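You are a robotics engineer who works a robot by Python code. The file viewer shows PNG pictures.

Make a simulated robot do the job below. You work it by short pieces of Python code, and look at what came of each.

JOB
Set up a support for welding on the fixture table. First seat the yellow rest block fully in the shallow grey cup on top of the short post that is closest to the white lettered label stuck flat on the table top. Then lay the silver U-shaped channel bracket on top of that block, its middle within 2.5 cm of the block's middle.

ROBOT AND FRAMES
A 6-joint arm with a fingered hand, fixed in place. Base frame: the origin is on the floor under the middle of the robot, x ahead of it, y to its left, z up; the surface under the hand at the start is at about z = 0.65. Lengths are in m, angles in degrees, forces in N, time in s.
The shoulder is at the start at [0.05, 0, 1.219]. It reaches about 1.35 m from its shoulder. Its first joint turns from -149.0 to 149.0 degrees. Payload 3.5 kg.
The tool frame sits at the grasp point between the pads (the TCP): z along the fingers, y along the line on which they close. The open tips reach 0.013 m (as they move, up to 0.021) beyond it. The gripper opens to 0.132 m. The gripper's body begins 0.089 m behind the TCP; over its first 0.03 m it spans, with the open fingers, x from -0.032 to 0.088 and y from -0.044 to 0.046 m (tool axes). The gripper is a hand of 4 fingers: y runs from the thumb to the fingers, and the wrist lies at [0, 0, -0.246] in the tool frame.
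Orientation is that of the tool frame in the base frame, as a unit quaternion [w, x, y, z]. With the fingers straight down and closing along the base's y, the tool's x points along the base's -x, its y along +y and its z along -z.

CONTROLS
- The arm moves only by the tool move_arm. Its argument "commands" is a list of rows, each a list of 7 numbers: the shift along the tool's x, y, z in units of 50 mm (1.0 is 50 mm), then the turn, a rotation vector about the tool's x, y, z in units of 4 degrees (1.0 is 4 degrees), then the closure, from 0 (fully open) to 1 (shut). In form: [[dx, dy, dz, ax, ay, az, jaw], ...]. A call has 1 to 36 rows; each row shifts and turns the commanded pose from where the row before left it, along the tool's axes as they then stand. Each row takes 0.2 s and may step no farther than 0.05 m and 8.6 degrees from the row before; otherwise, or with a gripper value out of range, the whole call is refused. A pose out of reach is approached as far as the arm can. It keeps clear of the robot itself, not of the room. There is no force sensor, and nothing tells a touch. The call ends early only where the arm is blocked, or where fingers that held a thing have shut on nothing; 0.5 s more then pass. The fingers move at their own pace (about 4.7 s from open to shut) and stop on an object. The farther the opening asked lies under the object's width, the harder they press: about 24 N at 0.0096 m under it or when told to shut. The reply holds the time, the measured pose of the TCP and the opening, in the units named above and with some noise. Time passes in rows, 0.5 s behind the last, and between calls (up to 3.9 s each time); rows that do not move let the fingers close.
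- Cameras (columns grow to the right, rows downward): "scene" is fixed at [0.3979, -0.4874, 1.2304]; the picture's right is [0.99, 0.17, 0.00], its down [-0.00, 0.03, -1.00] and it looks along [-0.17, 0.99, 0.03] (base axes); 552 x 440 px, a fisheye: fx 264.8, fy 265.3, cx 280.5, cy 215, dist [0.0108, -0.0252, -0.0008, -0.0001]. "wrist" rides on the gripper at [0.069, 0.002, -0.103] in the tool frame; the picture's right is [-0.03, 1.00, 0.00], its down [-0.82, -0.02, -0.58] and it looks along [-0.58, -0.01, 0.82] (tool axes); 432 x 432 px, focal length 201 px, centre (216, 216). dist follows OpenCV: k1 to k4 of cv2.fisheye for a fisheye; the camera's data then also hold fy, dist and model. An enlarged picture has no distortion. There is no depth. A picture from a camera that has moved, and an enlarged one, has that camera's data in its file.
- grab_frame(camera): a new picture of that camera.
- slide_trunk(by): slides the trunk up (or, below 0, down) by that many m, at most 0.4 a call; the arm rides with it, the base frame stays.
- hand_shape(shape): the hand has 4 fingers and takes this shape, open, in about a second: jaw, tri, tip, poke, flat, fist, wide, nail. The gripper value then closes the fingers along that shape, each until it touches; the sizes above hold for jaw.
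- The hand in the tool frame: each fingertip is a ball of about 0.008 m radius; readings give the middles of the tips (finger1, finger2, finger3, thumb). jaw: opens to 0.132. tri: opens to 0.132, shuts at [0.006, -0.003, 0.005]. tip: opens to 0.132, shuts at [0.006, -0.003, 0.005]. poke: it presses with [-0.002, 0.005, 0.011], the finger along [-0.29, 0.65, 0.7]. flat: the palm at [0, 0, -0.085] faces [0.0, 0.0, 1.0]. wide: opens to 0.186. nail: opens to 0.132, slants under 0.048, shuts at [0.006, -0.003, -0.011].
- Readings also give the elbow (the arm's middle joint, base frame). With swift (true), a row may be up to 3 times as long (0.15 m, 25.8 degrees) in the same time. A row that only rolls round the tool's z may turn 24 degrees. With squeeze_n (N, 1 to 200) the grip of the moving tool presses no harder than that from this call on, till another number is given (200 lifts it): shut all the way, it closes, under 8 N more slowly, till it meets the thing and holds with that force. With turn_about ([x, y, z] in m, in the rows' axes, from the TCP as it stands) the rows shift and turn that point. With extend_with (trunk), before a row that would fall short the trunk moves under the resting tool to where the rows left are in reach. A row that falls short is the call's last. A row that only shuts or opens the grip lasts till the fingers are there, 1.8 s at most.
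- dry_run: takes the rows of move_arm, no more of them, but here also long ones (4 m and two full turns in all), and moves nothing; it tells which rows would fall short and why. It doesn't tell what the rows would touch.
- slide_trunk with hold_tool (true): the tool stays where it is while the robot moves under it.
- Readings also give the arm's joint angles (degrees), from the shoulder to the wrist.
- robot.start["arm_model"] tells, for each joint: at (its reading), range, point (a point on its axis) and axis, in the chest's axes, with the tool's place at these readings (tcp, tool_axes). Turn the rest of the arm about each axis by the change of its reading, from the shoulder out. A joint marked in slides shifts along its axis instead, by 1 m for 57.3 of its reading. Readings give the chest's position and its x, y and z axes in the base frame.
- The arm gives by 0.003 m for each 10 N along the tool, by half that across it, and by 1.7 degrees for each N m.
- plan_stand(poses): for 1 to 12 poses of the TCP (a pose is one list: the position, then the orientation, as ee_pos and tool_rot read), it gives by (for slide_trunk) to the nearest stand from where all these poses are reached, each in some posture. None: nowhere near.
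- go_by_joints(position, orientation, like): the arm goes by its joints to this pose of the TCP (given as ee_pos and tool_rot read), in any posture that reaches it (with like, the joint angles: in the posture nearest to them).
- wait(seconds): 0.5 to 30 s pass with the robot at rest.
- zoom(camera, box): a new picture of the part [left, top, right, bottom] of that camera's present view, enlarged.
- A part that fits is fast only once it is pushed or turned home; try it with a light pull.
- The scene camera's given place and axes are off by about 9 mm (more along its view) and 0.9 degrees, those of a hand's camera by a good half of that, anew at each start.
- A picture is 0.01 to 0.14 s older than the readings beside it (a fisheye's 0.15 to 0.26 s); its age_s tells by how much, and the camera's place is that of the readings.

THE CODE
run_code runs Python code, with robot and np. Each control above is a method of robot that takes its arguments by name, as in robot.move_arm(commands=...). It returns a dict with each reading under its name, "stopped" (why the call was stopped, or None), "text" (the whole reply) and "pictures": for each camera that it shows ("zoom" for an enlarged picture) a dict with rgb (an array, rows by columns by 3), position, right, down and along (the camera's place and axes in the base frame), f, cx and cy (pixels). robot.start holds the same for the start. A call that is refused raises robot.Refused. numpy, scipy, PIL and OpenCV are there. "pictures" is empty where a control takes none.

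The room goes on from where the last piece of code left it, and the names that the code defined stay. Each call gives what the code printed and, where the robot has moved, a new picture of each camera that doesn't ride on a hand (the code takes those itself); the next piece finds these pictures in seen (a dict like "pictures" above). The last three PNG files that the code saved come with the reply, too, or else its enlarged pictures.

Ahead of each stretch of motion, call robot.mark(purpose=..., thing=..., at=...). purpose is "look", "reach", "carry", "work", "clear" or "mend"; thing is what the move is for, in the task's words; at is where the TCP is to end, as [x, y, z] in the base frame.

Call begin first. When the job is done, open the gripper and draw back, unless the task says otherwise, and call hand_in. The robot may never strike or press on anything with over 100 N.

Request:
begin()

```text
The code runs in /workdir/runs/start0.
t: 0.0
ee_pos: [0.955, -0.1383, 0.9724]
tool_rot: [0.001, 0.001, 1.0, 0.0]
grip_width: 0.1317
shape: jaw
fingertips: [[0.0177, 0.0735, 0.0047], [-0.0182, 0.0742, 0.0055], [-0.0179, -0.0741, 0.0053], [0.0186, -0.074, 0.0054]]
joint angles: [8.7, 0.0, 10.5, 14.5, 0.0, -90.0, -98.7]
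elbow: [0.8561, -0.1248, 1.2185]
trunk travel left (down, up): [-0.884, 0.086]
chest position: [-0.001, 0.0002, 1.2182]
chest axes: [[1.0, 0.0, 0.0], [0.0, 1.0, 0.0], [0.0, 0.0, 1.0]]
at 0 s; pictures: scene
```

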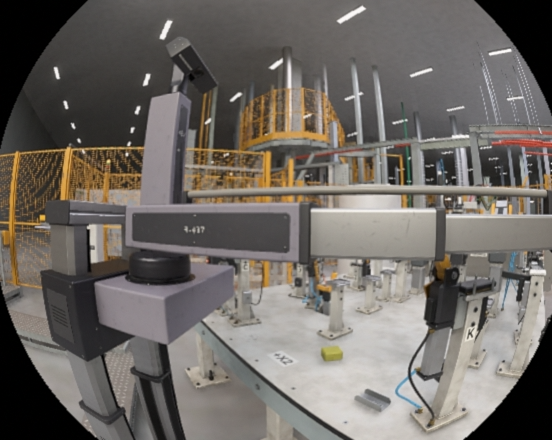

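```python
from PIL import Image
import json
print({k:v for k,v in robot.start.items() if k!='pictures'})
s=robot.grab_frame(camera='scene'); w=robot.grab_frame(camera='wrist')
print(w['text'])
def save(p,name,sc=1):
    im=Image.fromarray(np.asarray(p['rgb']).astype(np.uint8))
    if sc!=1: im=im.resize((int(im.width*sc),int(im.height*sc)),Image.LANCZOS)
    im.save(name)
S0=s['pictures']['scene']; W0=w['pictures']['wrist']
print({k:v for k,v in S0.items() if k!='rgb'}); print({k:v for k,v in W0.items() if k!='rgb'})
save(S0,'s0.png',2); save(W0,'w0.png',2)
z=robot.zoom(camera='scene',box=[210,250,450,430]); Z0=z['pictures']['zoom']; print({k:v for k,v in Z0.items() if k!='rgb'}, Z0['rgb'].shape)
save(Z0,'z0.png',1)
```

```text
{'stopped': None, 'text': 't: 0.0\nee_pos: [0.955, -0.1383, 0.9724]\ntool_rot: [0.001, 0.001, 1.0, 0.0]\ngrip_width: 0.1317\nshape: jaw\nfingertips: [[0.0177, 0.0735, 0.0047], [-0.0182, 0.0742, 0.0055], [-0.0179, -0.0741, 0.0053], [0.0186, -0.074, 0.0054]]\njoint angles: [8.7, 0.0, 10.5, 14.5, 0.0, -90.0, -98.7]\nelbow: [0.8561, -0.1248, 1.2185]\ntrunk travel left (down, up): [-0.884, 0.086]\nchest position: [-0.001, 0.0002, 1.2182]\nchest axes: [[1.0, 0.0, 0.0], [0.0, 1.0, 0.0], [0.0, 0.0, 1.0]]', 't': 0.0, 'ee_pos': [0.955, -0.1383, 0.9724], 'tool_rot': [0.001, 0.001, 1.0, 0.0], 'grip_width': 0.1317, 'shape': 'jaw', 'fingertips': [[0.0177, 0.0735, 0.0047], [-0.0182, 0.0742, 0.0055], [-0.0179, -0.0741, 0.0053], [0.0186, -0.074, 0.0054]], 'joint angles': [8.7, 0.0, 10.5, 14.5, 0.0, -90.0, -98.7], 'elbow': [0.8561, -0.1248, 1.2185], 'trunk travel left (down, up)': [-0.884, 0.086], 'chest position': [-0.001, 0.0002, 1.2182], 'chest axes': [[1.0, 0.0, 0.0], [0.0, 1.0, 0.0], [0.0, 0.0, 1.0]], 'arm_model': {'at': [8.73, 0.0, 10.48, 14.46, -0.01, -90.0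, -98.73], 'range': [[-147.0, 147.0], [0.0, 0.0], [0.0, 18.0], [0.0, 18.0], [-164.0, 164.0], [-115.0, 115.0], [-172.0, 172.0]], 'point': [[0.05, 0.0, -0.11], [0.05, 0.0, 0.0], [0.5866, -0.0824, 0.0], [0.8558, -0.1237, 0.0], [0.8558, -0.1237, 0.0], [0.9547, -0.1389, 0.0], [0.9547, -0.1389, -0.065]], 'axis': [[0.0, 0.0, -1.0], [0.0, 0.0, 0.0], [0.9884, -0.1517, 0.0], [0.9884, -0.1517, 0.0], [0.9884, -0.1517, 0.0], [-0.1517, -0.9884, 0.0001], [0.0, -0.0001, -1.0]], 'slides': [False, False, True, True, False, False, False], 'tcp': [0.9547, -0.1389, -0.2463], 'tool_axes': [[-1.0, 0.0, 0.0], [0.0, 1.0, -0.0001], [0.0, -0.0001, -1.0]]}}
taken
{'position': array([ 0.3979, -0.4874,  1.2304]), 'right': array([0.986 , 0.1669, 0.    ]), 'down': array([-0.0047,  0.0278, -0.9996]), 'along': array([-0.1669,  0.9856,  0.0281]), 'f': 264.8, 'cx': 280.5, 'cy': 215.0, 'fy': 265.3, 'dist': array([ 0.0108, -0.0252, -0.0008, -0.0001]), 'model': 'fisheye', 'age_s': 0.177}
{'position': array([ 0.8867, -0.1367,  1.0768]), 'right': array([ 2.520e-02,  9.997e-01, -5.000e-04]), 'down': array([ 0.816 , -0.0202,  0.5777]), 'along': array([ 0.5775, -0.015 , -0.8162]), 'f': 201.1, 'cx': 216.0, 'cy': 216.0, 'age_s': 0.109}
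{'position': array([ 0.3979, -0.4874,  1.2304]), 'right': array([0.986 , 0.1669, 0.    ]), 'down': array([-0.0047,  0.0278, -0.9996]), 'along': array([-0.1669,  0.9856,  0.0281]), 'f': 380.0, 'cx': 137.1, 'cy': -12.2, 'age_s': 0.177} (552, 552, 3)
at 0 s; pictures: s0.png, w0.png, z0.png
```

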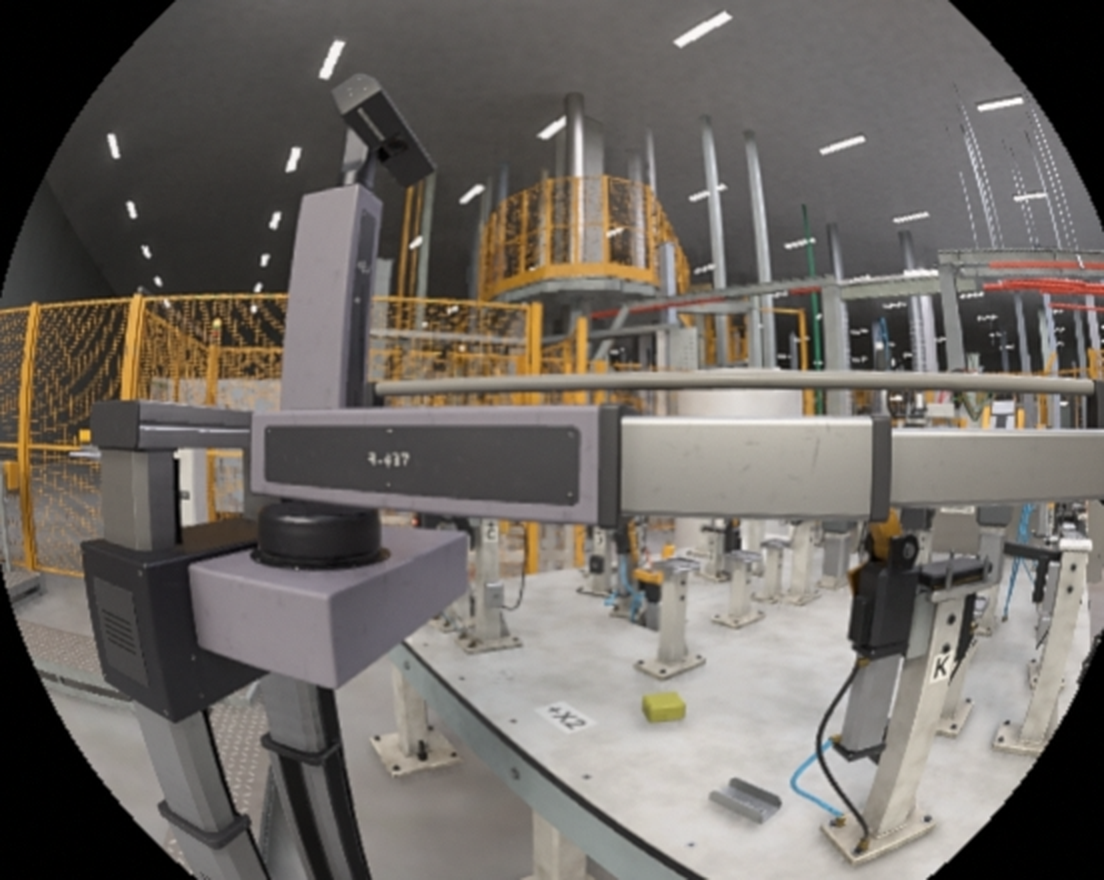

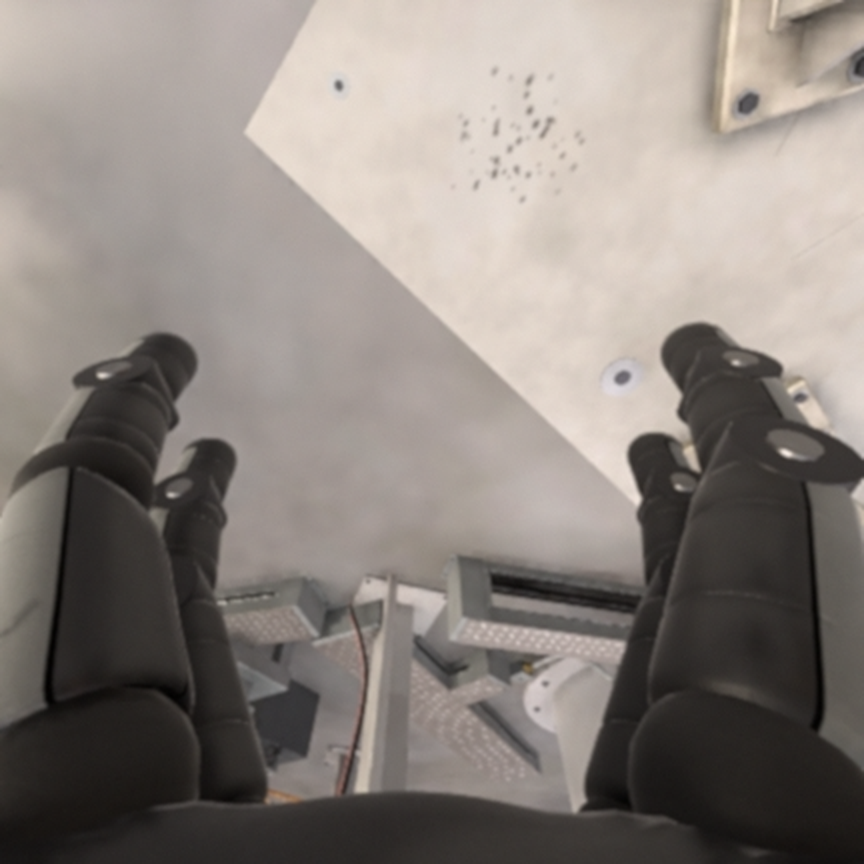

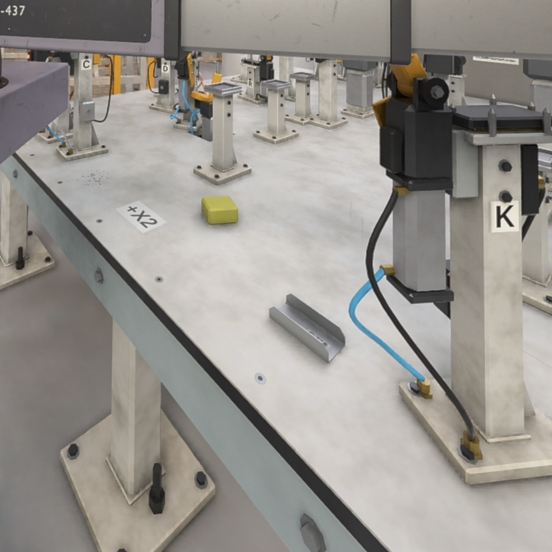

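```python
def zoom(cam,box,name,sc=1.6):
    z=robot.zoom(camera=cam,box=box)['pictures']['zoom']; save(z,name,sc); 
    print(name,{k:(np.round(v,4).tolist() if not isinstance(v,str) else v) for k,v in z.items() if k!='rgb'},z['rgb'].shape)
    return z
Z1=zoom('scene',[300,255,400,355],'z1.png',2)
Z2=zoom('scene',[260,320,350,380],'z2.png',2)
Z3=zoom('scene',[345,372,405,432],'z3.png',2)
```

```text
z1.png {'position': [0.3979, -0.4874, 1.2304], 'right': [0.986, 0.1669, 0.0], 'down': [-0.0047, 0.0278, -0.9996], 'along': [-0.1669, 0.9856, 0.0281], 'f': 1147.6, 'cx': -77.5, 'cy': -175.0, 'age_s': 0.177} (552, 552, 3)
z2.png {'position': [0.3979, -0.4874, 1.2304], 'right': [0.986, 0.1669, 0.0], 'down': [-0.0047, 0.0278, -0.9996], 'along': [-0.1669, 0.9856, 0.0281], 'f': 1377.1, 'cx': 122.7, 'cy': -520.5, 'age_s': 0.177} (552, 552, 3)
z3.png {'position': [0.3979, -0.4874, 1.2304], 'right': [0.986, 0.1669, 0.0], 'down': [-0.0047, 0.0278, -0.9996], 'along': [-0.1669, 0.9856, 0.0281], 'f': 1029.6, 'cx': -232.3, 'cy': -709.0, 'age_s': 0.177} (552, 552, 3)
at 0 s; pictures: z1.png, z2.png, z3.png
```

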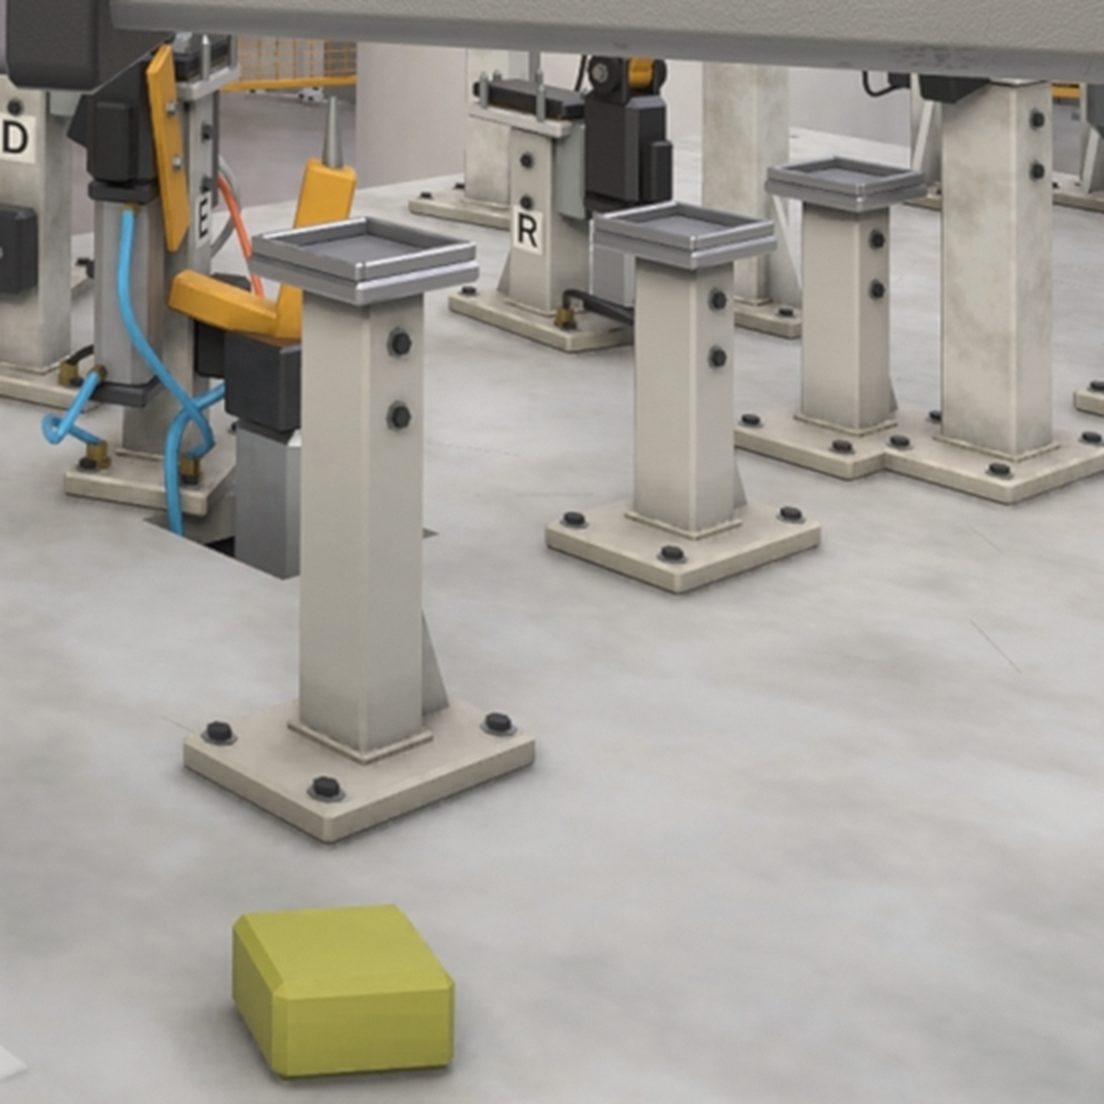

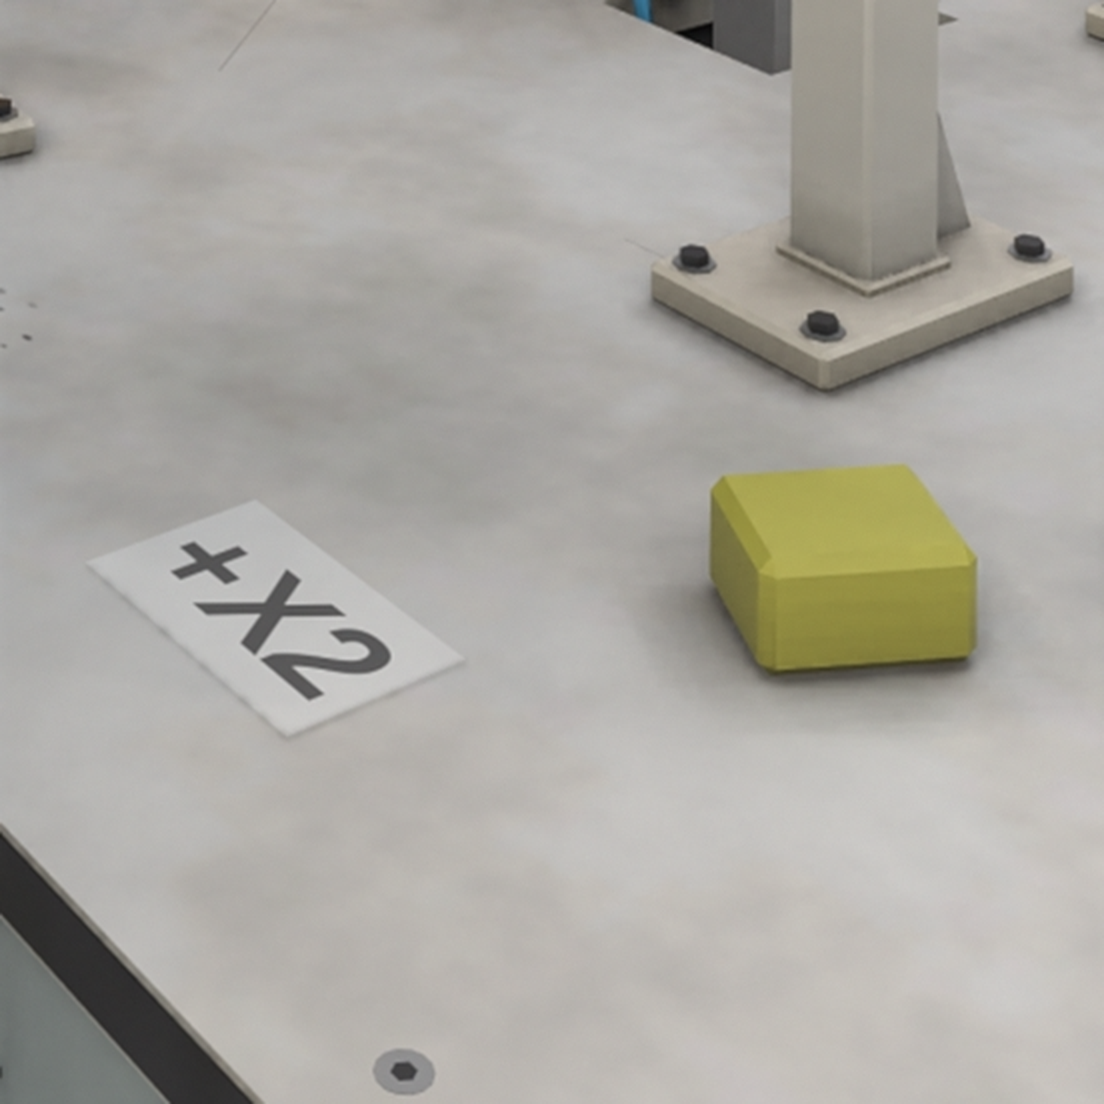

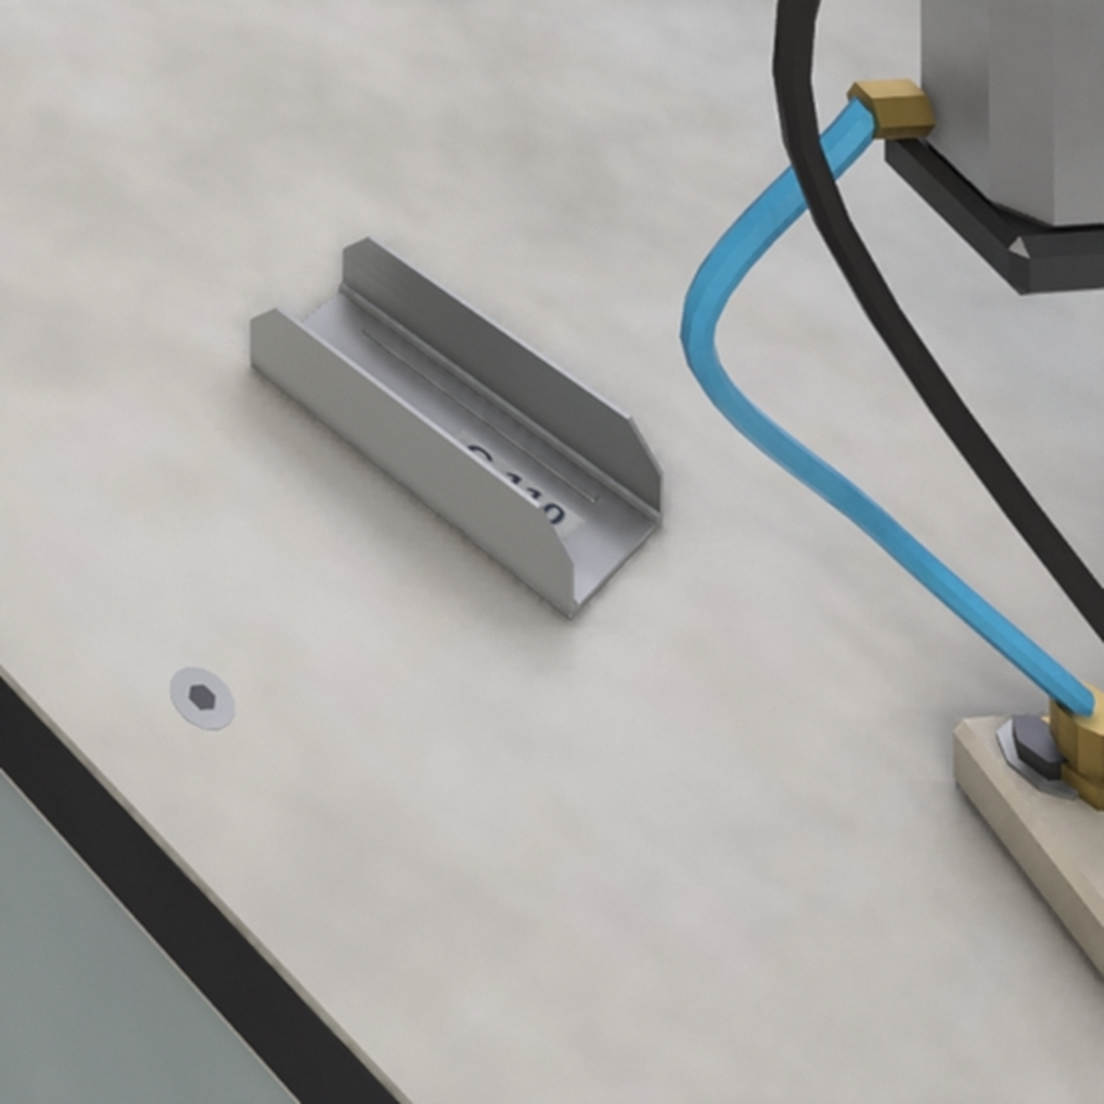

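```python
import cv2
def ray(p,u,v):
    if p.get('model')=='fisheye':
        K=np.array([[p['f'],0,p['cx']],[0,p['fy'],p['cy']],[0,0,1.]])
        x,y=cv2.fisheye.undistortPoints(np.array([[[u,v]]],float),K,np.array(p['dist']))[0,0]
    else:
        x=(u-p['cx'])/p['f']; y=(v-p['cy'])/p.get('fy',p['f'])
    d=x*np.array(p['right'])+y*np.array(p['down'])+np.array(p['along'])
    return np.array(p['position']),d/np.linalg.norm(d)
def onz(p,u,v,z,sc=1):
    o,d=ray(p,u/sc,v/sc); return o+d*(z-o[2])/d[2]
def proj(p,P):
    q=np.array(P)-np.array(p['position']); x,y,z=q@np.array(p['right']),q@np.array(p['down']),q@np.array(p['along'])
    if p.get('model')=='fisheye':
        r=np.hypot(x,y); th=np.arctan2(r,z); k=p['dist']; td=th*(1+k[0]*th**2+k[1]*th**4+k[2]*th**6+k[3]*th**8)
        return np.array([p['cx']+p['f']*td*x/r,p['cy']+p['fy']*td*y/r])
    return np.array([p['cx']+p['f']*x/z,p['cy']+p['f']*y/z])
def hgt(p,u,v,xy,sc=1):
    o,d=ray(p,u/sc,v/sc); t=(np.array(xy[:2])-o[:2])@d[:2]/(d[:2]@d[:2]); return o+t*d
np.set_printoptions(precision=4,suppress=True)
T=0.65
print('label',[onz(Z2,*q,T,2) for q in [(87,565),(255,500),(466,660),(289,738)]])
print('block bottom',[onz(Z2,*q,T,2) for q in [(712,583),(765,670),(975,657)]])
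print('post1 base',[onz(Z2,*q,T,2) for q in [(652,298),(824,391),(1073,292)]])
print('post1 base',[onz(Z1,*q,T,2) for q in [(184,767),(328,843),(535,762)]])
print('post2 base',[onz(Z1,*q,T,2) for q in [(546,546),(678,594),(820,543)]])
print('bracket',[onz(Z3,*q,T,2) for q in [(251,366),(572,617),(661,522),(342,291)]])
print('K base',[onz(Z0,*q,T) for q in [(400,393),(470,488)]])
print('edge',[onz(Z0,*q,T) for q in [(20,158),(200,357),(380,551)]])
print('wrist',[onz(W0,*q,T,2) for q in [(246,131),(638,510),(316,0),(622,377),(339,85),(718,135)]])
print('screws',onz(Z3,202,697,T,2),onz(Z2,404,1071,T,2))
Z4=zoom('scene',[400,230,552,440],'z4.png',2)
Z5=zoom('scene',[190,250,310,350],'z5.png',2)
Z6=zoom('scene',[318,268,358,308],'z6.png',2)
```

```text
label [array([0.1611, 0.5506, 0.65  ]), array([0.2164, 0.6071, 0.65  ]), array([0.3084, 0.5135, 0.65  ]), array([0.2529, 0.4582, 0.65  ])]
block bottom [array([0.3952, 0.5779, 0.65  ]), array([0.4138, 0.5252, 0.65  ]), array([0.4881, 0.5457, 0.65  ])]
post1 base [array([0.368 , 0.8103, 0.65  ]), array([0.4425, 0.7346, 0.65  ]), array([0.5598, 0.8489, 0.65  ])]
post1 base [array([0.3681, 0.8089, 0.65  ]), array([0.443 , 0.7351, 0.65  ]), array([0.5598, 0.8475, 0.65  ])]
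post2 base [array([0.6101, 1.1914, 0.65  ]), array([0.6843, 1.1152, 0.65  ]), array([0.8002, 1.2295, 0.65  ])]
bracket [array([0.5168, 0.2522, 0.65  ]), array([0.5943, 0.1761, 0.65  ]), array([0.6314, 0.2133, 0.65  ]), array([0.5539, 0.2904, 0.65  ])]
K base [array([0.6833, 0.145 , 0.65  ]), array([0.7092, 0.0392, 0.65  ])]
edge [array([-0.2561,  0.8219,  0.65  ]), array([0.3928, 0.1528, 0.65  ]), array([ 0.5802, -0.0348,  0.65  ])]
wrist [array([ 0.8714, -0.2947,  0.65  ]), array([1.3403, 0.1621, 0.65  ]), array([ 0.7957, -0.2204,  0.65  ]), array([1.1144, 0.0826, 0.65  ]), array([ 0.8437, -0.211 ,  0.65  ]), array([0.8842, 0.1073, 0.65  ])]
screws [0.4836 0.1334 0.65  ] [0.3085 0.3116 0.65  ]
z4.png {'position': [0.3979, -0.4874, 1.2304], 'right': [0.986, 0.1669, 0.0], 'down': [-0.0047, 0.0278, -0.9996], 'along': [-0.1669, 0.9856, 0.0281], 'f': 264.9, 'cx': -16.2, 'cy': -16.2, 'age_s': 0.177} (552, 552, 3)
z5.png {'position': [0.3979, -0.4874, 1.2304], 'right': [0.986, 0.1669, 0.0], 'down': [-0.0047, 0.0278, -0.9996], 'along': [-0.1669, 0.9856, 0.0281], 'f': 1072.7, 'cx': 420.1, 'cy': -108.8, 'age_s': 0.177} (552, 552, 3)
z6.png {'position': [0.3979, -0.4874, 1.2304], 'right': [0.986, 0.1669, 0.0], 'down': [-0.0047, 0.0278, -0.9996], 'along': [-0.1669, 0.9856, 0.0281], 'f': 2059.2, 'cx': -196.7, 'cy': -322.1, 'age_s': 0.177} (552, 552, 3)
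at 0 s; pictures: z4.png, z5.png, z6.png
```

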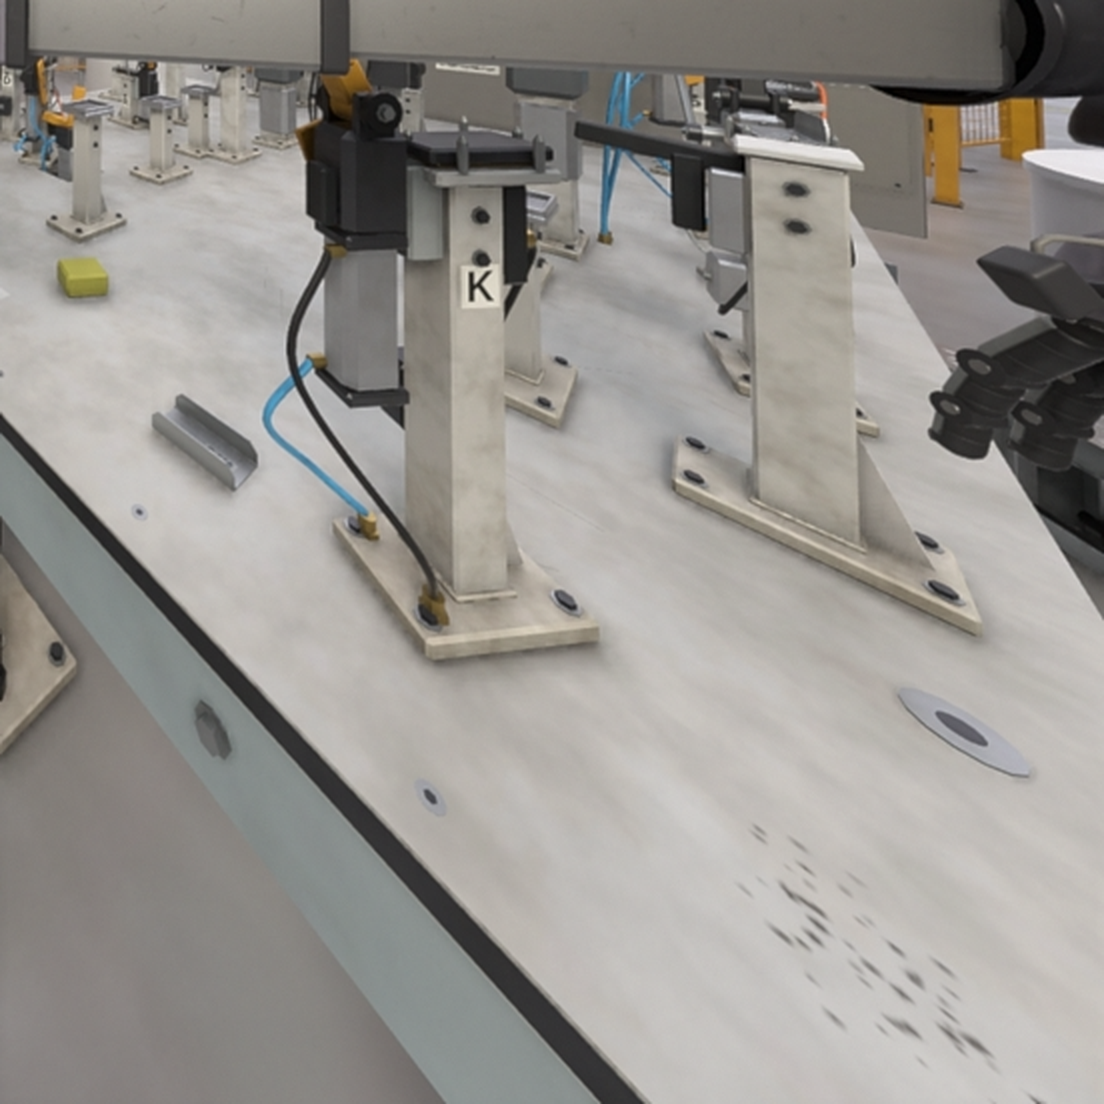

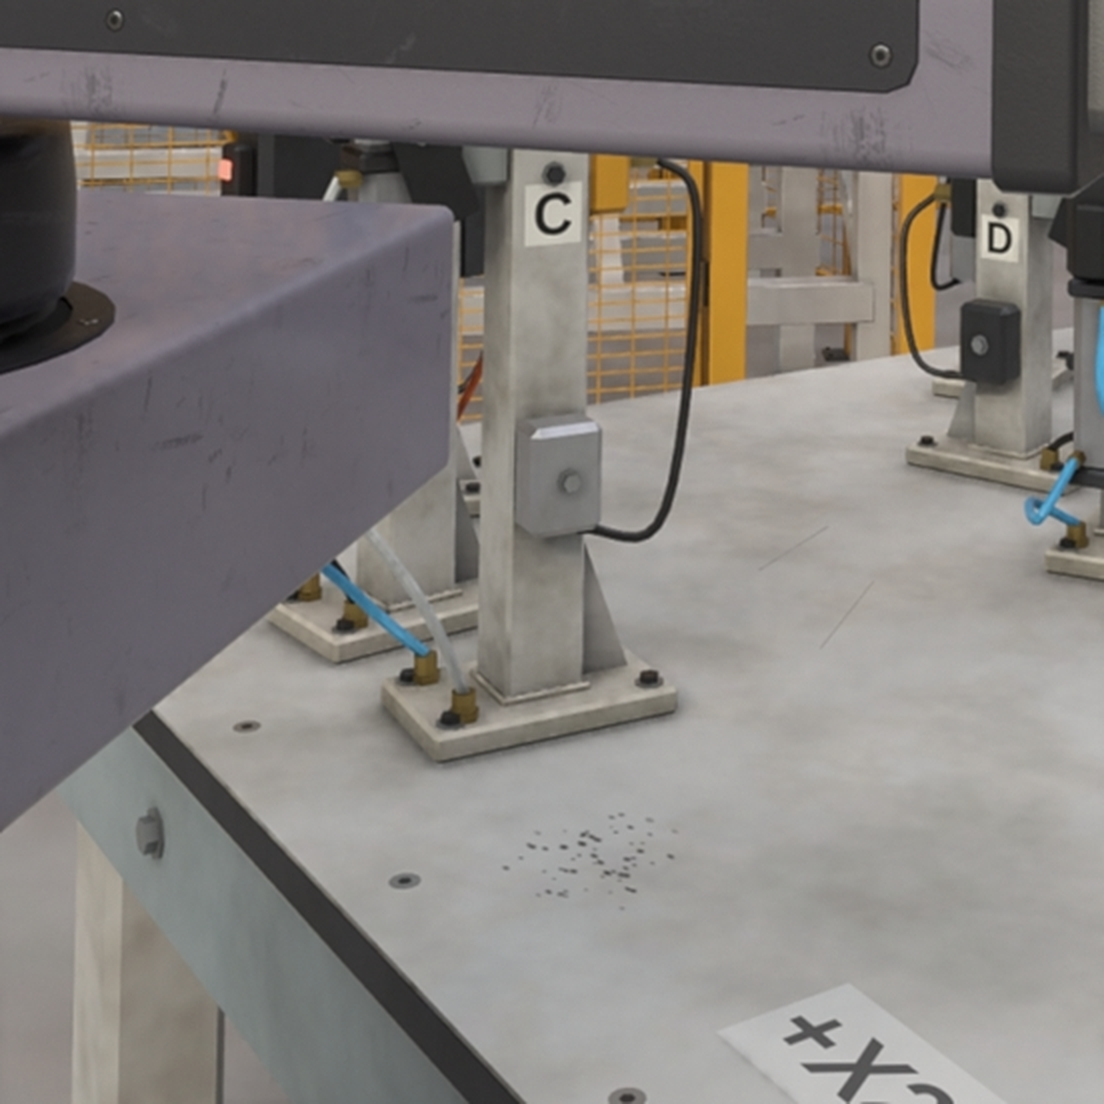

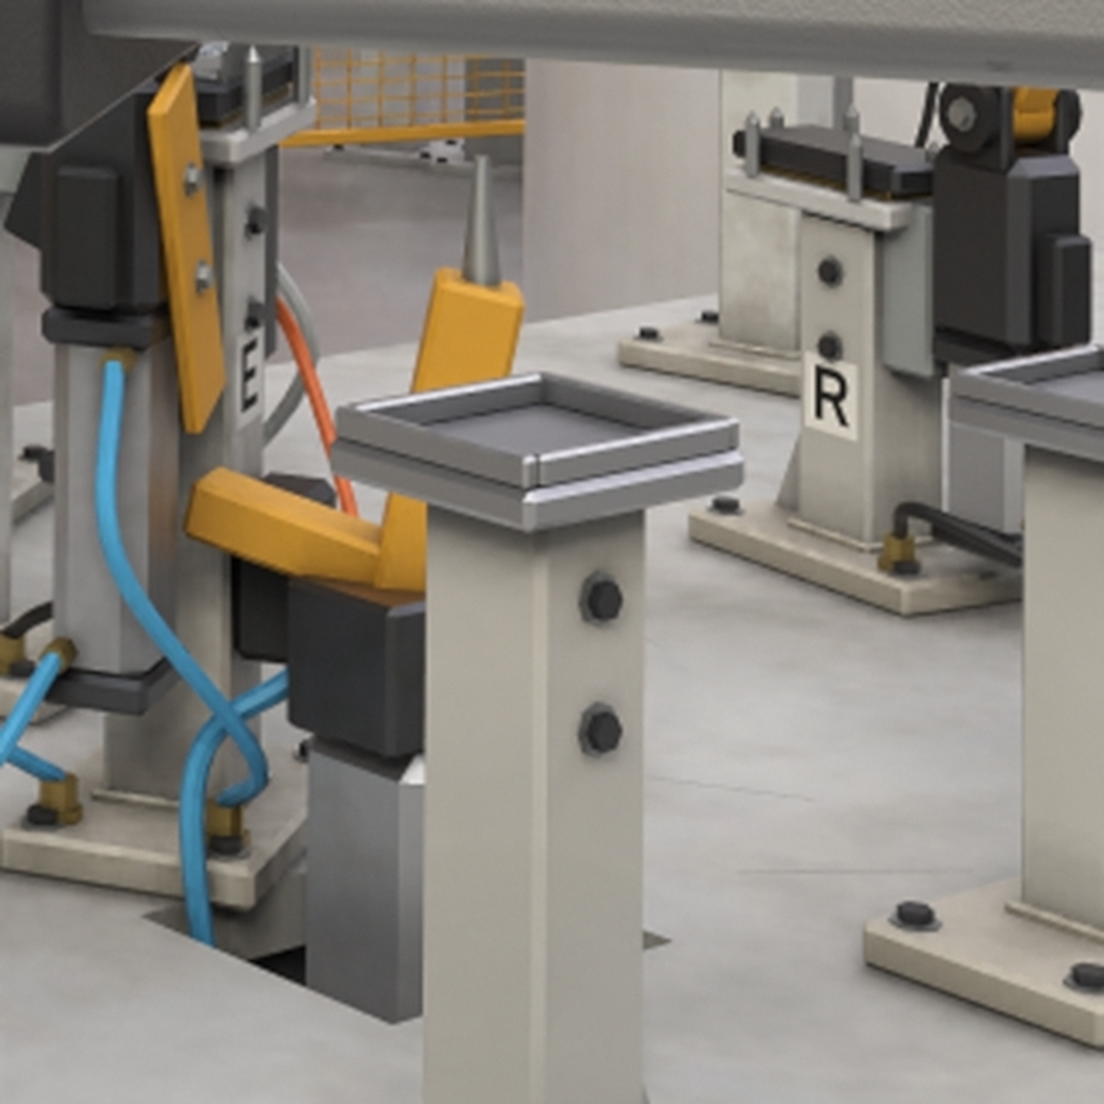

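```python
def tri(rays):
    A=np.zeros((3,3));b=np.zeros(3)
    for o,d in rays:
        M=np.eye(3)-np.outer(d,d);A+=M;b+=M@o
    P=np.linalg.solve(A,b)
    return P,[round(float(np.linalg.norm(np.cross(P-o,d))),4) for o,d in rays]
print('bush',onz(Z4,962,729,T,2),tri([ray(Z4,962/2,729/2),ray(W0,622/2,377/2)]))
print('Kbase corner',onz(Z4,600,641,T,2),tri([ray(Z4,598/2,628/2),ray(W0,720/2,130/2)]))
print('screw',onz(Z4,430,797,T,2))
print('other base',onz(Z4,980,637,T,2),onz(Z4,674,492,T,2),'hidden post',onz(Z4,558,428,T,2))
# post 1
pc=(onz(Z1,184,767,T,2)+onz(Z1,535,762,T,2))/2; print('pc',pc)
c=onz(Z1,362,757,T+0.018,2); print('post front corner',c)
print('cup centre',hgt(Z6,538,414,pc,2))
zt=hgt(Z6,538,414,pc,2)[2]
cs=[onz(Z6,*q,zt,2) for q in [(337,408),(530,459),(740,421),(540,372)]]; print(cs,[np.linalg.norm(cs[i]-cs[i-1]) for i in range(4)])
print('rim bottom',hgt(Z6,530,488,cs[1],2),hgt(Z6,530,530,cs[1],2),'floor',hgt(Z6,540,403,cs[3]-[0,0.007,0],2))
b=onz(Z2,775,670,T,2); print('block',b,hgt(Z2,775,578,b,2))
b=onz(Z3,572,617,T,2); print('brk',b,hgt(Z3,574,565,b,2))
print([onz(Z3,*q,T+0.028,2) for q in [(277,310),(541,508),(630,416),(368,238)]])
Z7=zoom('scene',[385,245,505,365],'z7.png',2)
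Z8=zoom('scene',[385,330,485,430],'z8.png',2)
Z9=zoom('scene',[315,337,349,371],'z9.png',2)
```

```text
bush [1.089  0.0643 0.65  ] (array([1.1358, 0.1024, 0.6105]), [0.0005, 0.0005])
Kbase corner [0.8669 0.0826 0.65  ] (array([0.8825, 0.1086, 0.6403]), [0.0044, 0.0044])
screw [ 0.6571 -0.0437  0.65  ]
other base [1.2022 0.1422 0.65  ] [1.0881 0.2586 0.65  ] hidden post [1.0385 0.3383 0.65  ]
pc [0.4639 0.8282 0.65  ]
post front corner [0.4635 0.7967 0.668 ]
cup centre [0.468  0.828  0.9384]
[array([0.4066, 0.8259, 0.9384]), array([0.4624, 0.768 , 0.9384]), array([0.5287, 0.8287, 0.9384]), array([0.4719, 0.8891, 0.9384])] [np.float64(0.09088233412308916), np.float64(0.08038231970602565), np.float64(0.08992313904158798), np.float64(0.0828630432117495)]
rim bottom [0.4623 0.768  0.9299] [0.4622 0.768  0.9176] floor [0.4715 0.8821 0.93  ]
block [0.4173 0.5258 0.65  ] [0.4174 0.5258 0.6822]
brk [0.5943 0.1761 0.65  ] [0.595  0.1758 0.6652]
[array([0.5234, 0.241 , 0.678 ]), array([0.5869, 0.1785, 0.678 ]), array([0.6241, 0.2168, 0.678 ]), array([0.5602, 0.2784, 0.678 ])]
z7.png {'position': [0.3979, -0.4874, 1.2304], 'right': [0.986, 0.1669, 0.0], 'down': [-0.0047, 0.0278, -0.9996], 'along': [-0.1669, 0.9856, 0.0281], 'f': 554.7, 'cx': -232.0, 'cy': -18.8, 'age_s': 0.177} (552, 552, 3)
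z8.png {'position': [0.3979, -0.4874, 1.2304], 'right': [0.986, 0.1669, 0.0], 'down': [-0.0047, 0.0278, -0.9996], 'along': [-0.1669, 0.9856, 0.0281], 'f': 325.2, 'cx': -145.5, 'cy': -145.5, 'age_s': 0.177} (552, 552, 3)
z9.png {'position': [0.3979, -0.4874, 1.2304], 'right': [0.986, 0.1669, 0.0], 'down': [-0.0047, 0.0278, -0.9996], 'along': [-0.1669, 0.9856, 0.0281], 'f': 2059.2, 'cx': -179.2, 'cy': -941.7, 'age_s': 0.177} (552, 552, 3)
at 0 s; pictures: z7.png, z8.png, z9.png
```

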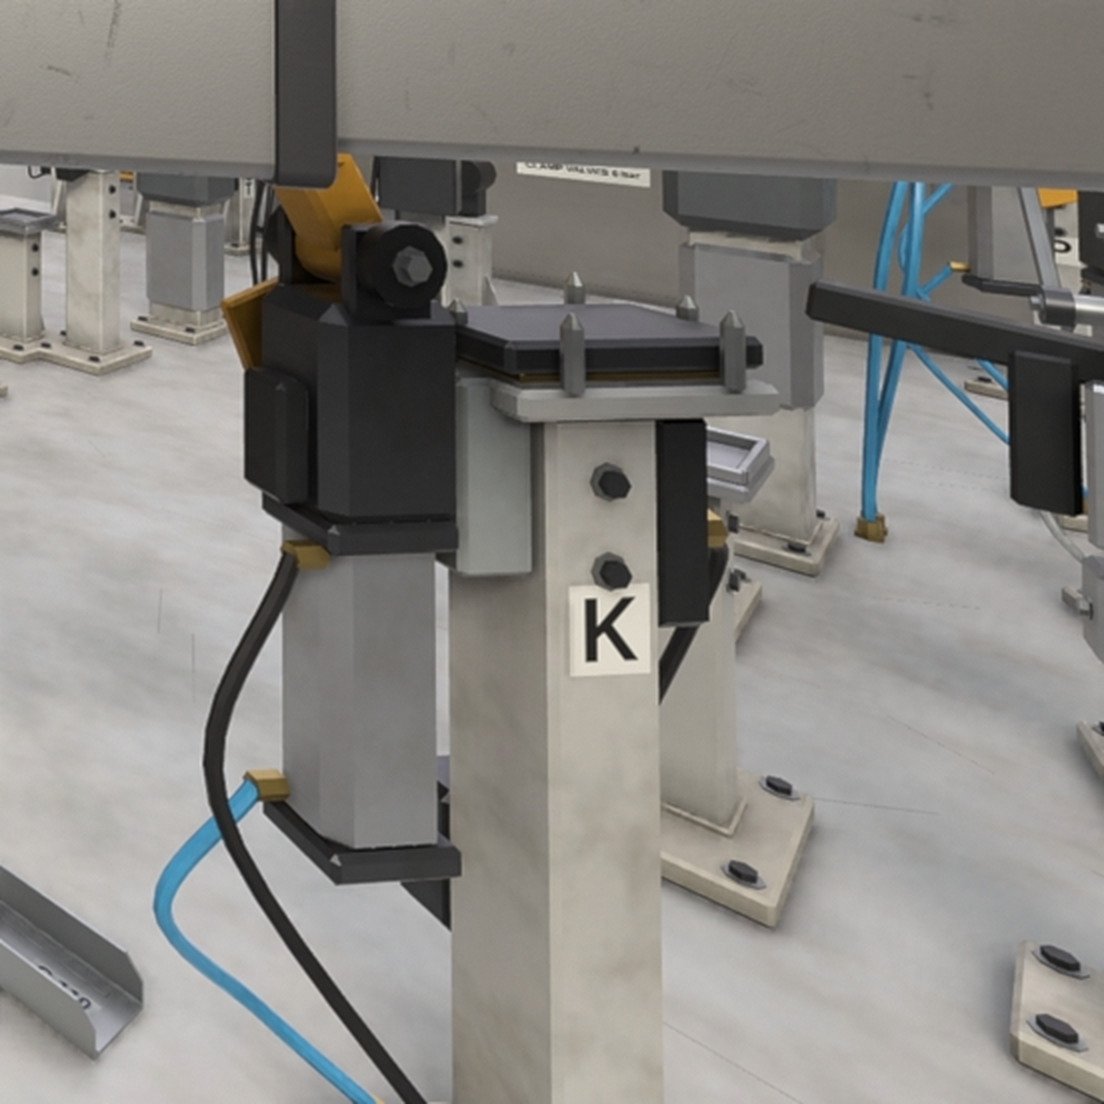

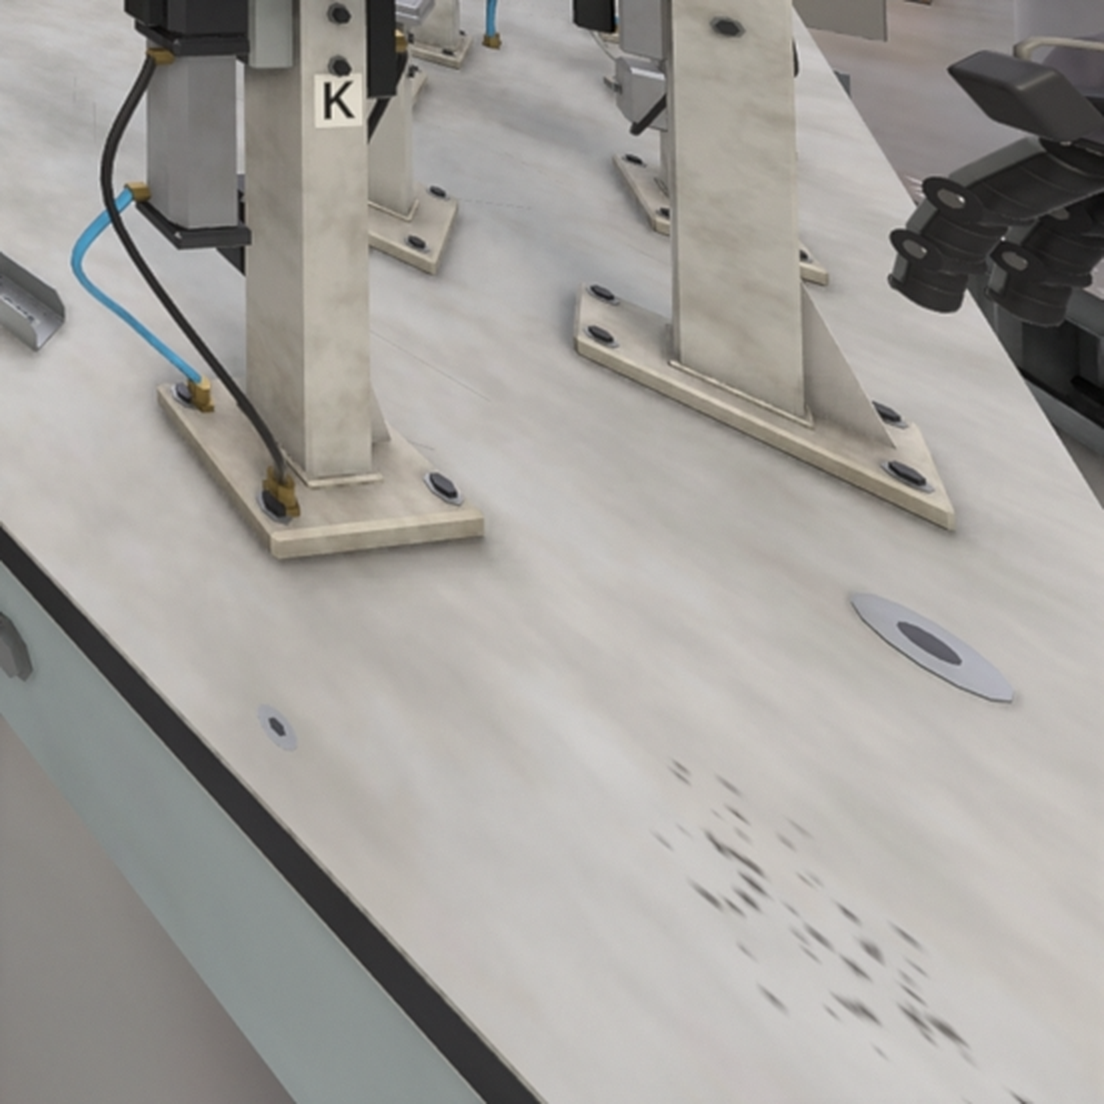

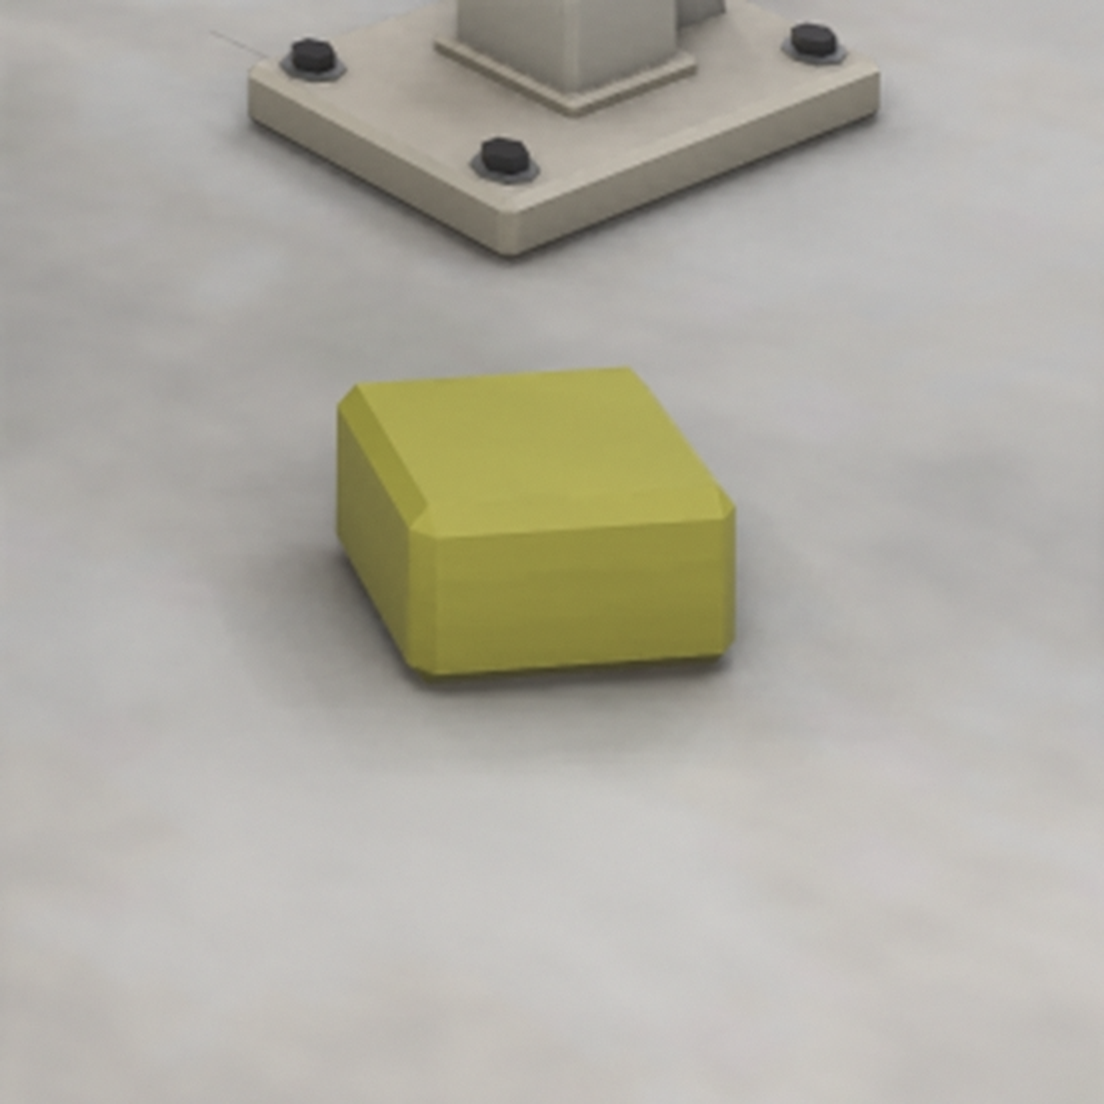

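```python
from scipy.spatial.transform import Rotation as Rot
from scipy.interpolate import CubicSpline, PchipInterpolator
tp=[onz(Z9,*q,0.688,2) for q in [(358,384),(629,367),(718,483),(428,503)]]
print(tp,np.mean(tp,0),[np.linalg.norm(tp[i]-tp[i-1]) for i in range(4)],[np.degrees(np.arctan2(*(tp[i]-tp[i-1])[[1,0]])) for i in range(4)])
R0=np.diag([-1.,1,-1])
def Ryaw(y): return Rot.from_euler('z',y,degrees=True).as_matrix()@R0
def q2R(q): return Rot.from_quat([q[1],q[2],q[3],q[0]]).as_matrix()
def R2q(R): q=Rot.from_matrix(R).as_quat(); return [q[3],q[0],q[1],q[2]]
def yawof(R): return np.degrees(np.arctan2(-R[0,1],R[1,1]))
def mkrows(p0,Rr,poses):
    rows=[];p=np.array(p0,float);R=Rr
    for P,Rn,j in poses:
        d=R.T@(np.array(P)-p)/0.05; a=Rot.from_matrix(R.T@Rn).as_rotvec(degrees=True)/4
        rows.append([*map(float,d),*map(float,a),float(j)]); p=np.array(P,float);R=Rn
    return rows
st=robot.start
p0=np.array([0.9547,-0.1389,0.9724])
r=robot.dry_run(commands=mkrows(p0,R0,[([0.62,-0.12,0.9724],Ryaw(-10),0),([0.54,0.02,0.9724],Ryaw(-25),0),([0.50,0.24,0.9724],Ryaw(-45),0),([0.44,0.56,0.9724],Ryaw(-74),0),([0.44,0.56,0.95],Ryaw(-74),0),([0.44,0.56,0.9],Ryaw(-74),0),([0.44,0.56,0.68],Ryaw(-74),0)]))
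print(r['text'])
print(robot.plan_stand(poses=[[0.44,0.56,0.68]+R2q(Ryaw(-74))])['text'])
print(robot.plan_stand(poses=[[0.44,0.56,0.68]+R2q(Ryaw(-74)),[0.468,0.828,1.0]+R2q(Ryaw(-46))])['text'])
```

```text
[array([0.4   , 0.5823, 0.688 ]), array([0.468 , 0.6022, 0.688 ]), array([0.4854, 0.5504, 0.688 ]), array([0.4163, 0.5298, 0.688 ])] [0.4424 0.5662 0.688 ] [np.float64(0.05493758909337705), np.float64(0.070812806991956), np.float64(0.054649702478397524), np.float64(0.07212180665158997)] [np.float64(107.20473064430308), np.float64(16.318116195489438), np.float64(-71.41842849714907), np.float64(-163.42452908860747)]
would fall short: row 3, 5, 6, 7 (row 3: the arm can't take that pose from this posture; short by 0.012 m and 1.0 degrees; no clear posture reaches the last pose from here; with extend_with the robot looks for a place from which the rows are in reach)
fingertips at the last pose, as now bent (base frame): [[0.506, 0.598, 0.675], [0.516, 0.563, 0.675], [0.374, 0.522, 0.675], [0.364, 0.557, 0.675]]
by: None
by: None
at 0 s; pictures: scene
```

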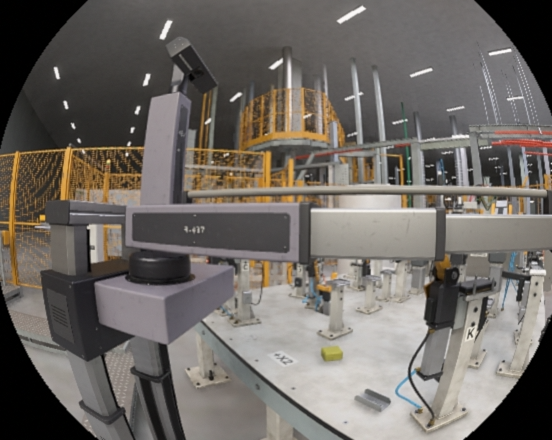

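```python
def dr(poses,p=None,R=None):
    r=robot.dry_run(commands=mkrows(p0 if p is None else p,R0 if R is None else R,poses)); return r['text'].split('\n')[0]
for dz in [0.08,0.05,0.02,0.005,-0.005,-0.01,-0.02,-0.04,-0.1,-0.2]:
    print(dz,dr([(p0+[0,0,dz],R0,0)]))
for x in [0.6,0.58,0.56,0.55,0.54,0.53]:
    print(x,dr([([0.65,-0.1,p0[2]],R0,0),([x,0,p0[2]],R0,0)]))
for z in [0.66,0.67,0.6724,0.68,0.7,0.72,0.75,0.8,0.9,1.0]:
    print(z,robot.plan_stand(poses=[[0.44,0.56,z]+R2q(Ryaw(-74))])['text'])
```

```text
0.08 would fall short: row 1 (row 1: the arm can't take that pose from this posture; short by 0.081 m and 0.0 degrees; no clear posture reaches the last pose from here; with extend_with the robot looks for a place from which the rows are in reach)
0.05 would fall short: row 1 (row 1: the arm can't take that pose from this posture; short by 0.051 m and 0.0 degrees; the last pose is in reach with the trunk moved by 0.05 m; with extend_with the robot looks for a place from which the rows are in reach)
0.02 would fall short: row 1 (row 1: the arm can't take that pose from this posture; short by 0.02 m and 0.0 degrees; no clear posture reaches the last pose from here; with extend_with the robot looks for a place from which the rows are in reach)
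0.005 would fall short: row 1 (row 1: the arm can't take that pose from this posture; short by 0.005 m and 0.0 degrees; no clear posture reaches the last pose from here; with extend_with the robot looks for a place from which the rows are in reach)
-0.005 would fall short: row 1 (row 1: the arm can't take that pose from this posture; short by 0.005 m and 0.0 degrees; no clear posture reaches the last pose from here; with extend_with the robot looks for a place from which the rows are in reach)
-0.01 would fall short: row 1 (row 1: the arm can't take that pose from this posture; short by 0.01 m and 0.0 degrees; no clear posture reaches the last pose from here; with extend_with the robot looks for a place from which the rows are in reach)
-0.02 would fall short: row 1 (row 1: the arm can't take that pose from this posture; short by 0.02 m and 0.0 degrees; no clear posture reaches the last pose from here; with extend_with the robot looks for a place from which the rows are in reach)
-0.04 would fall short: row 1 (row 1: the arm can't take that pose from this posture; short by 0.039 m and 0.0 degrees; no clear posture reaches the last pose from here; with extend_with the robot looks for a place from which the rows are in reach)
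-0.1 would fall short: row 1 (row 1: the arm can't take that pose from this posture; short by 0.099 m and 0.0 degrees; the last pose is in reach with the trunk moved by -0.1 m; with extend_with the robot looks for a place from which the rows are in reach)
-0.2 would fall short: row 1 (row 1: the arm can't take that pose from this posture; short by 0.199 m and 0.0 degrees; the last pose is in reach with the trunk moved by -0.2 m; with extend_with the robot looks for a place from which the rows are in reach)
0.6 every row is in reach
0.58 every row is in reach
0.56 every row is in reach
0.55 every row is in reach
0.54 every row is in reach
0.53 would fall short: row 2 (row 2: joint 2, 3 at its end (1 is at the shoulder); short by 0.01 m and 0.0 degrees; no clear posture reaches the last pose from here; with extend_with the robot looks for a place from which the rows are in reach)
0.66 by: None
0.67 by: None
0.6724 by: -0.3
0.68 by: None
0.7 by: None
0.72 by: None
0.75 by: None
0.8 by: None
0.9 by: None
1.0 by: None
at 0 s; pictures: scene
```

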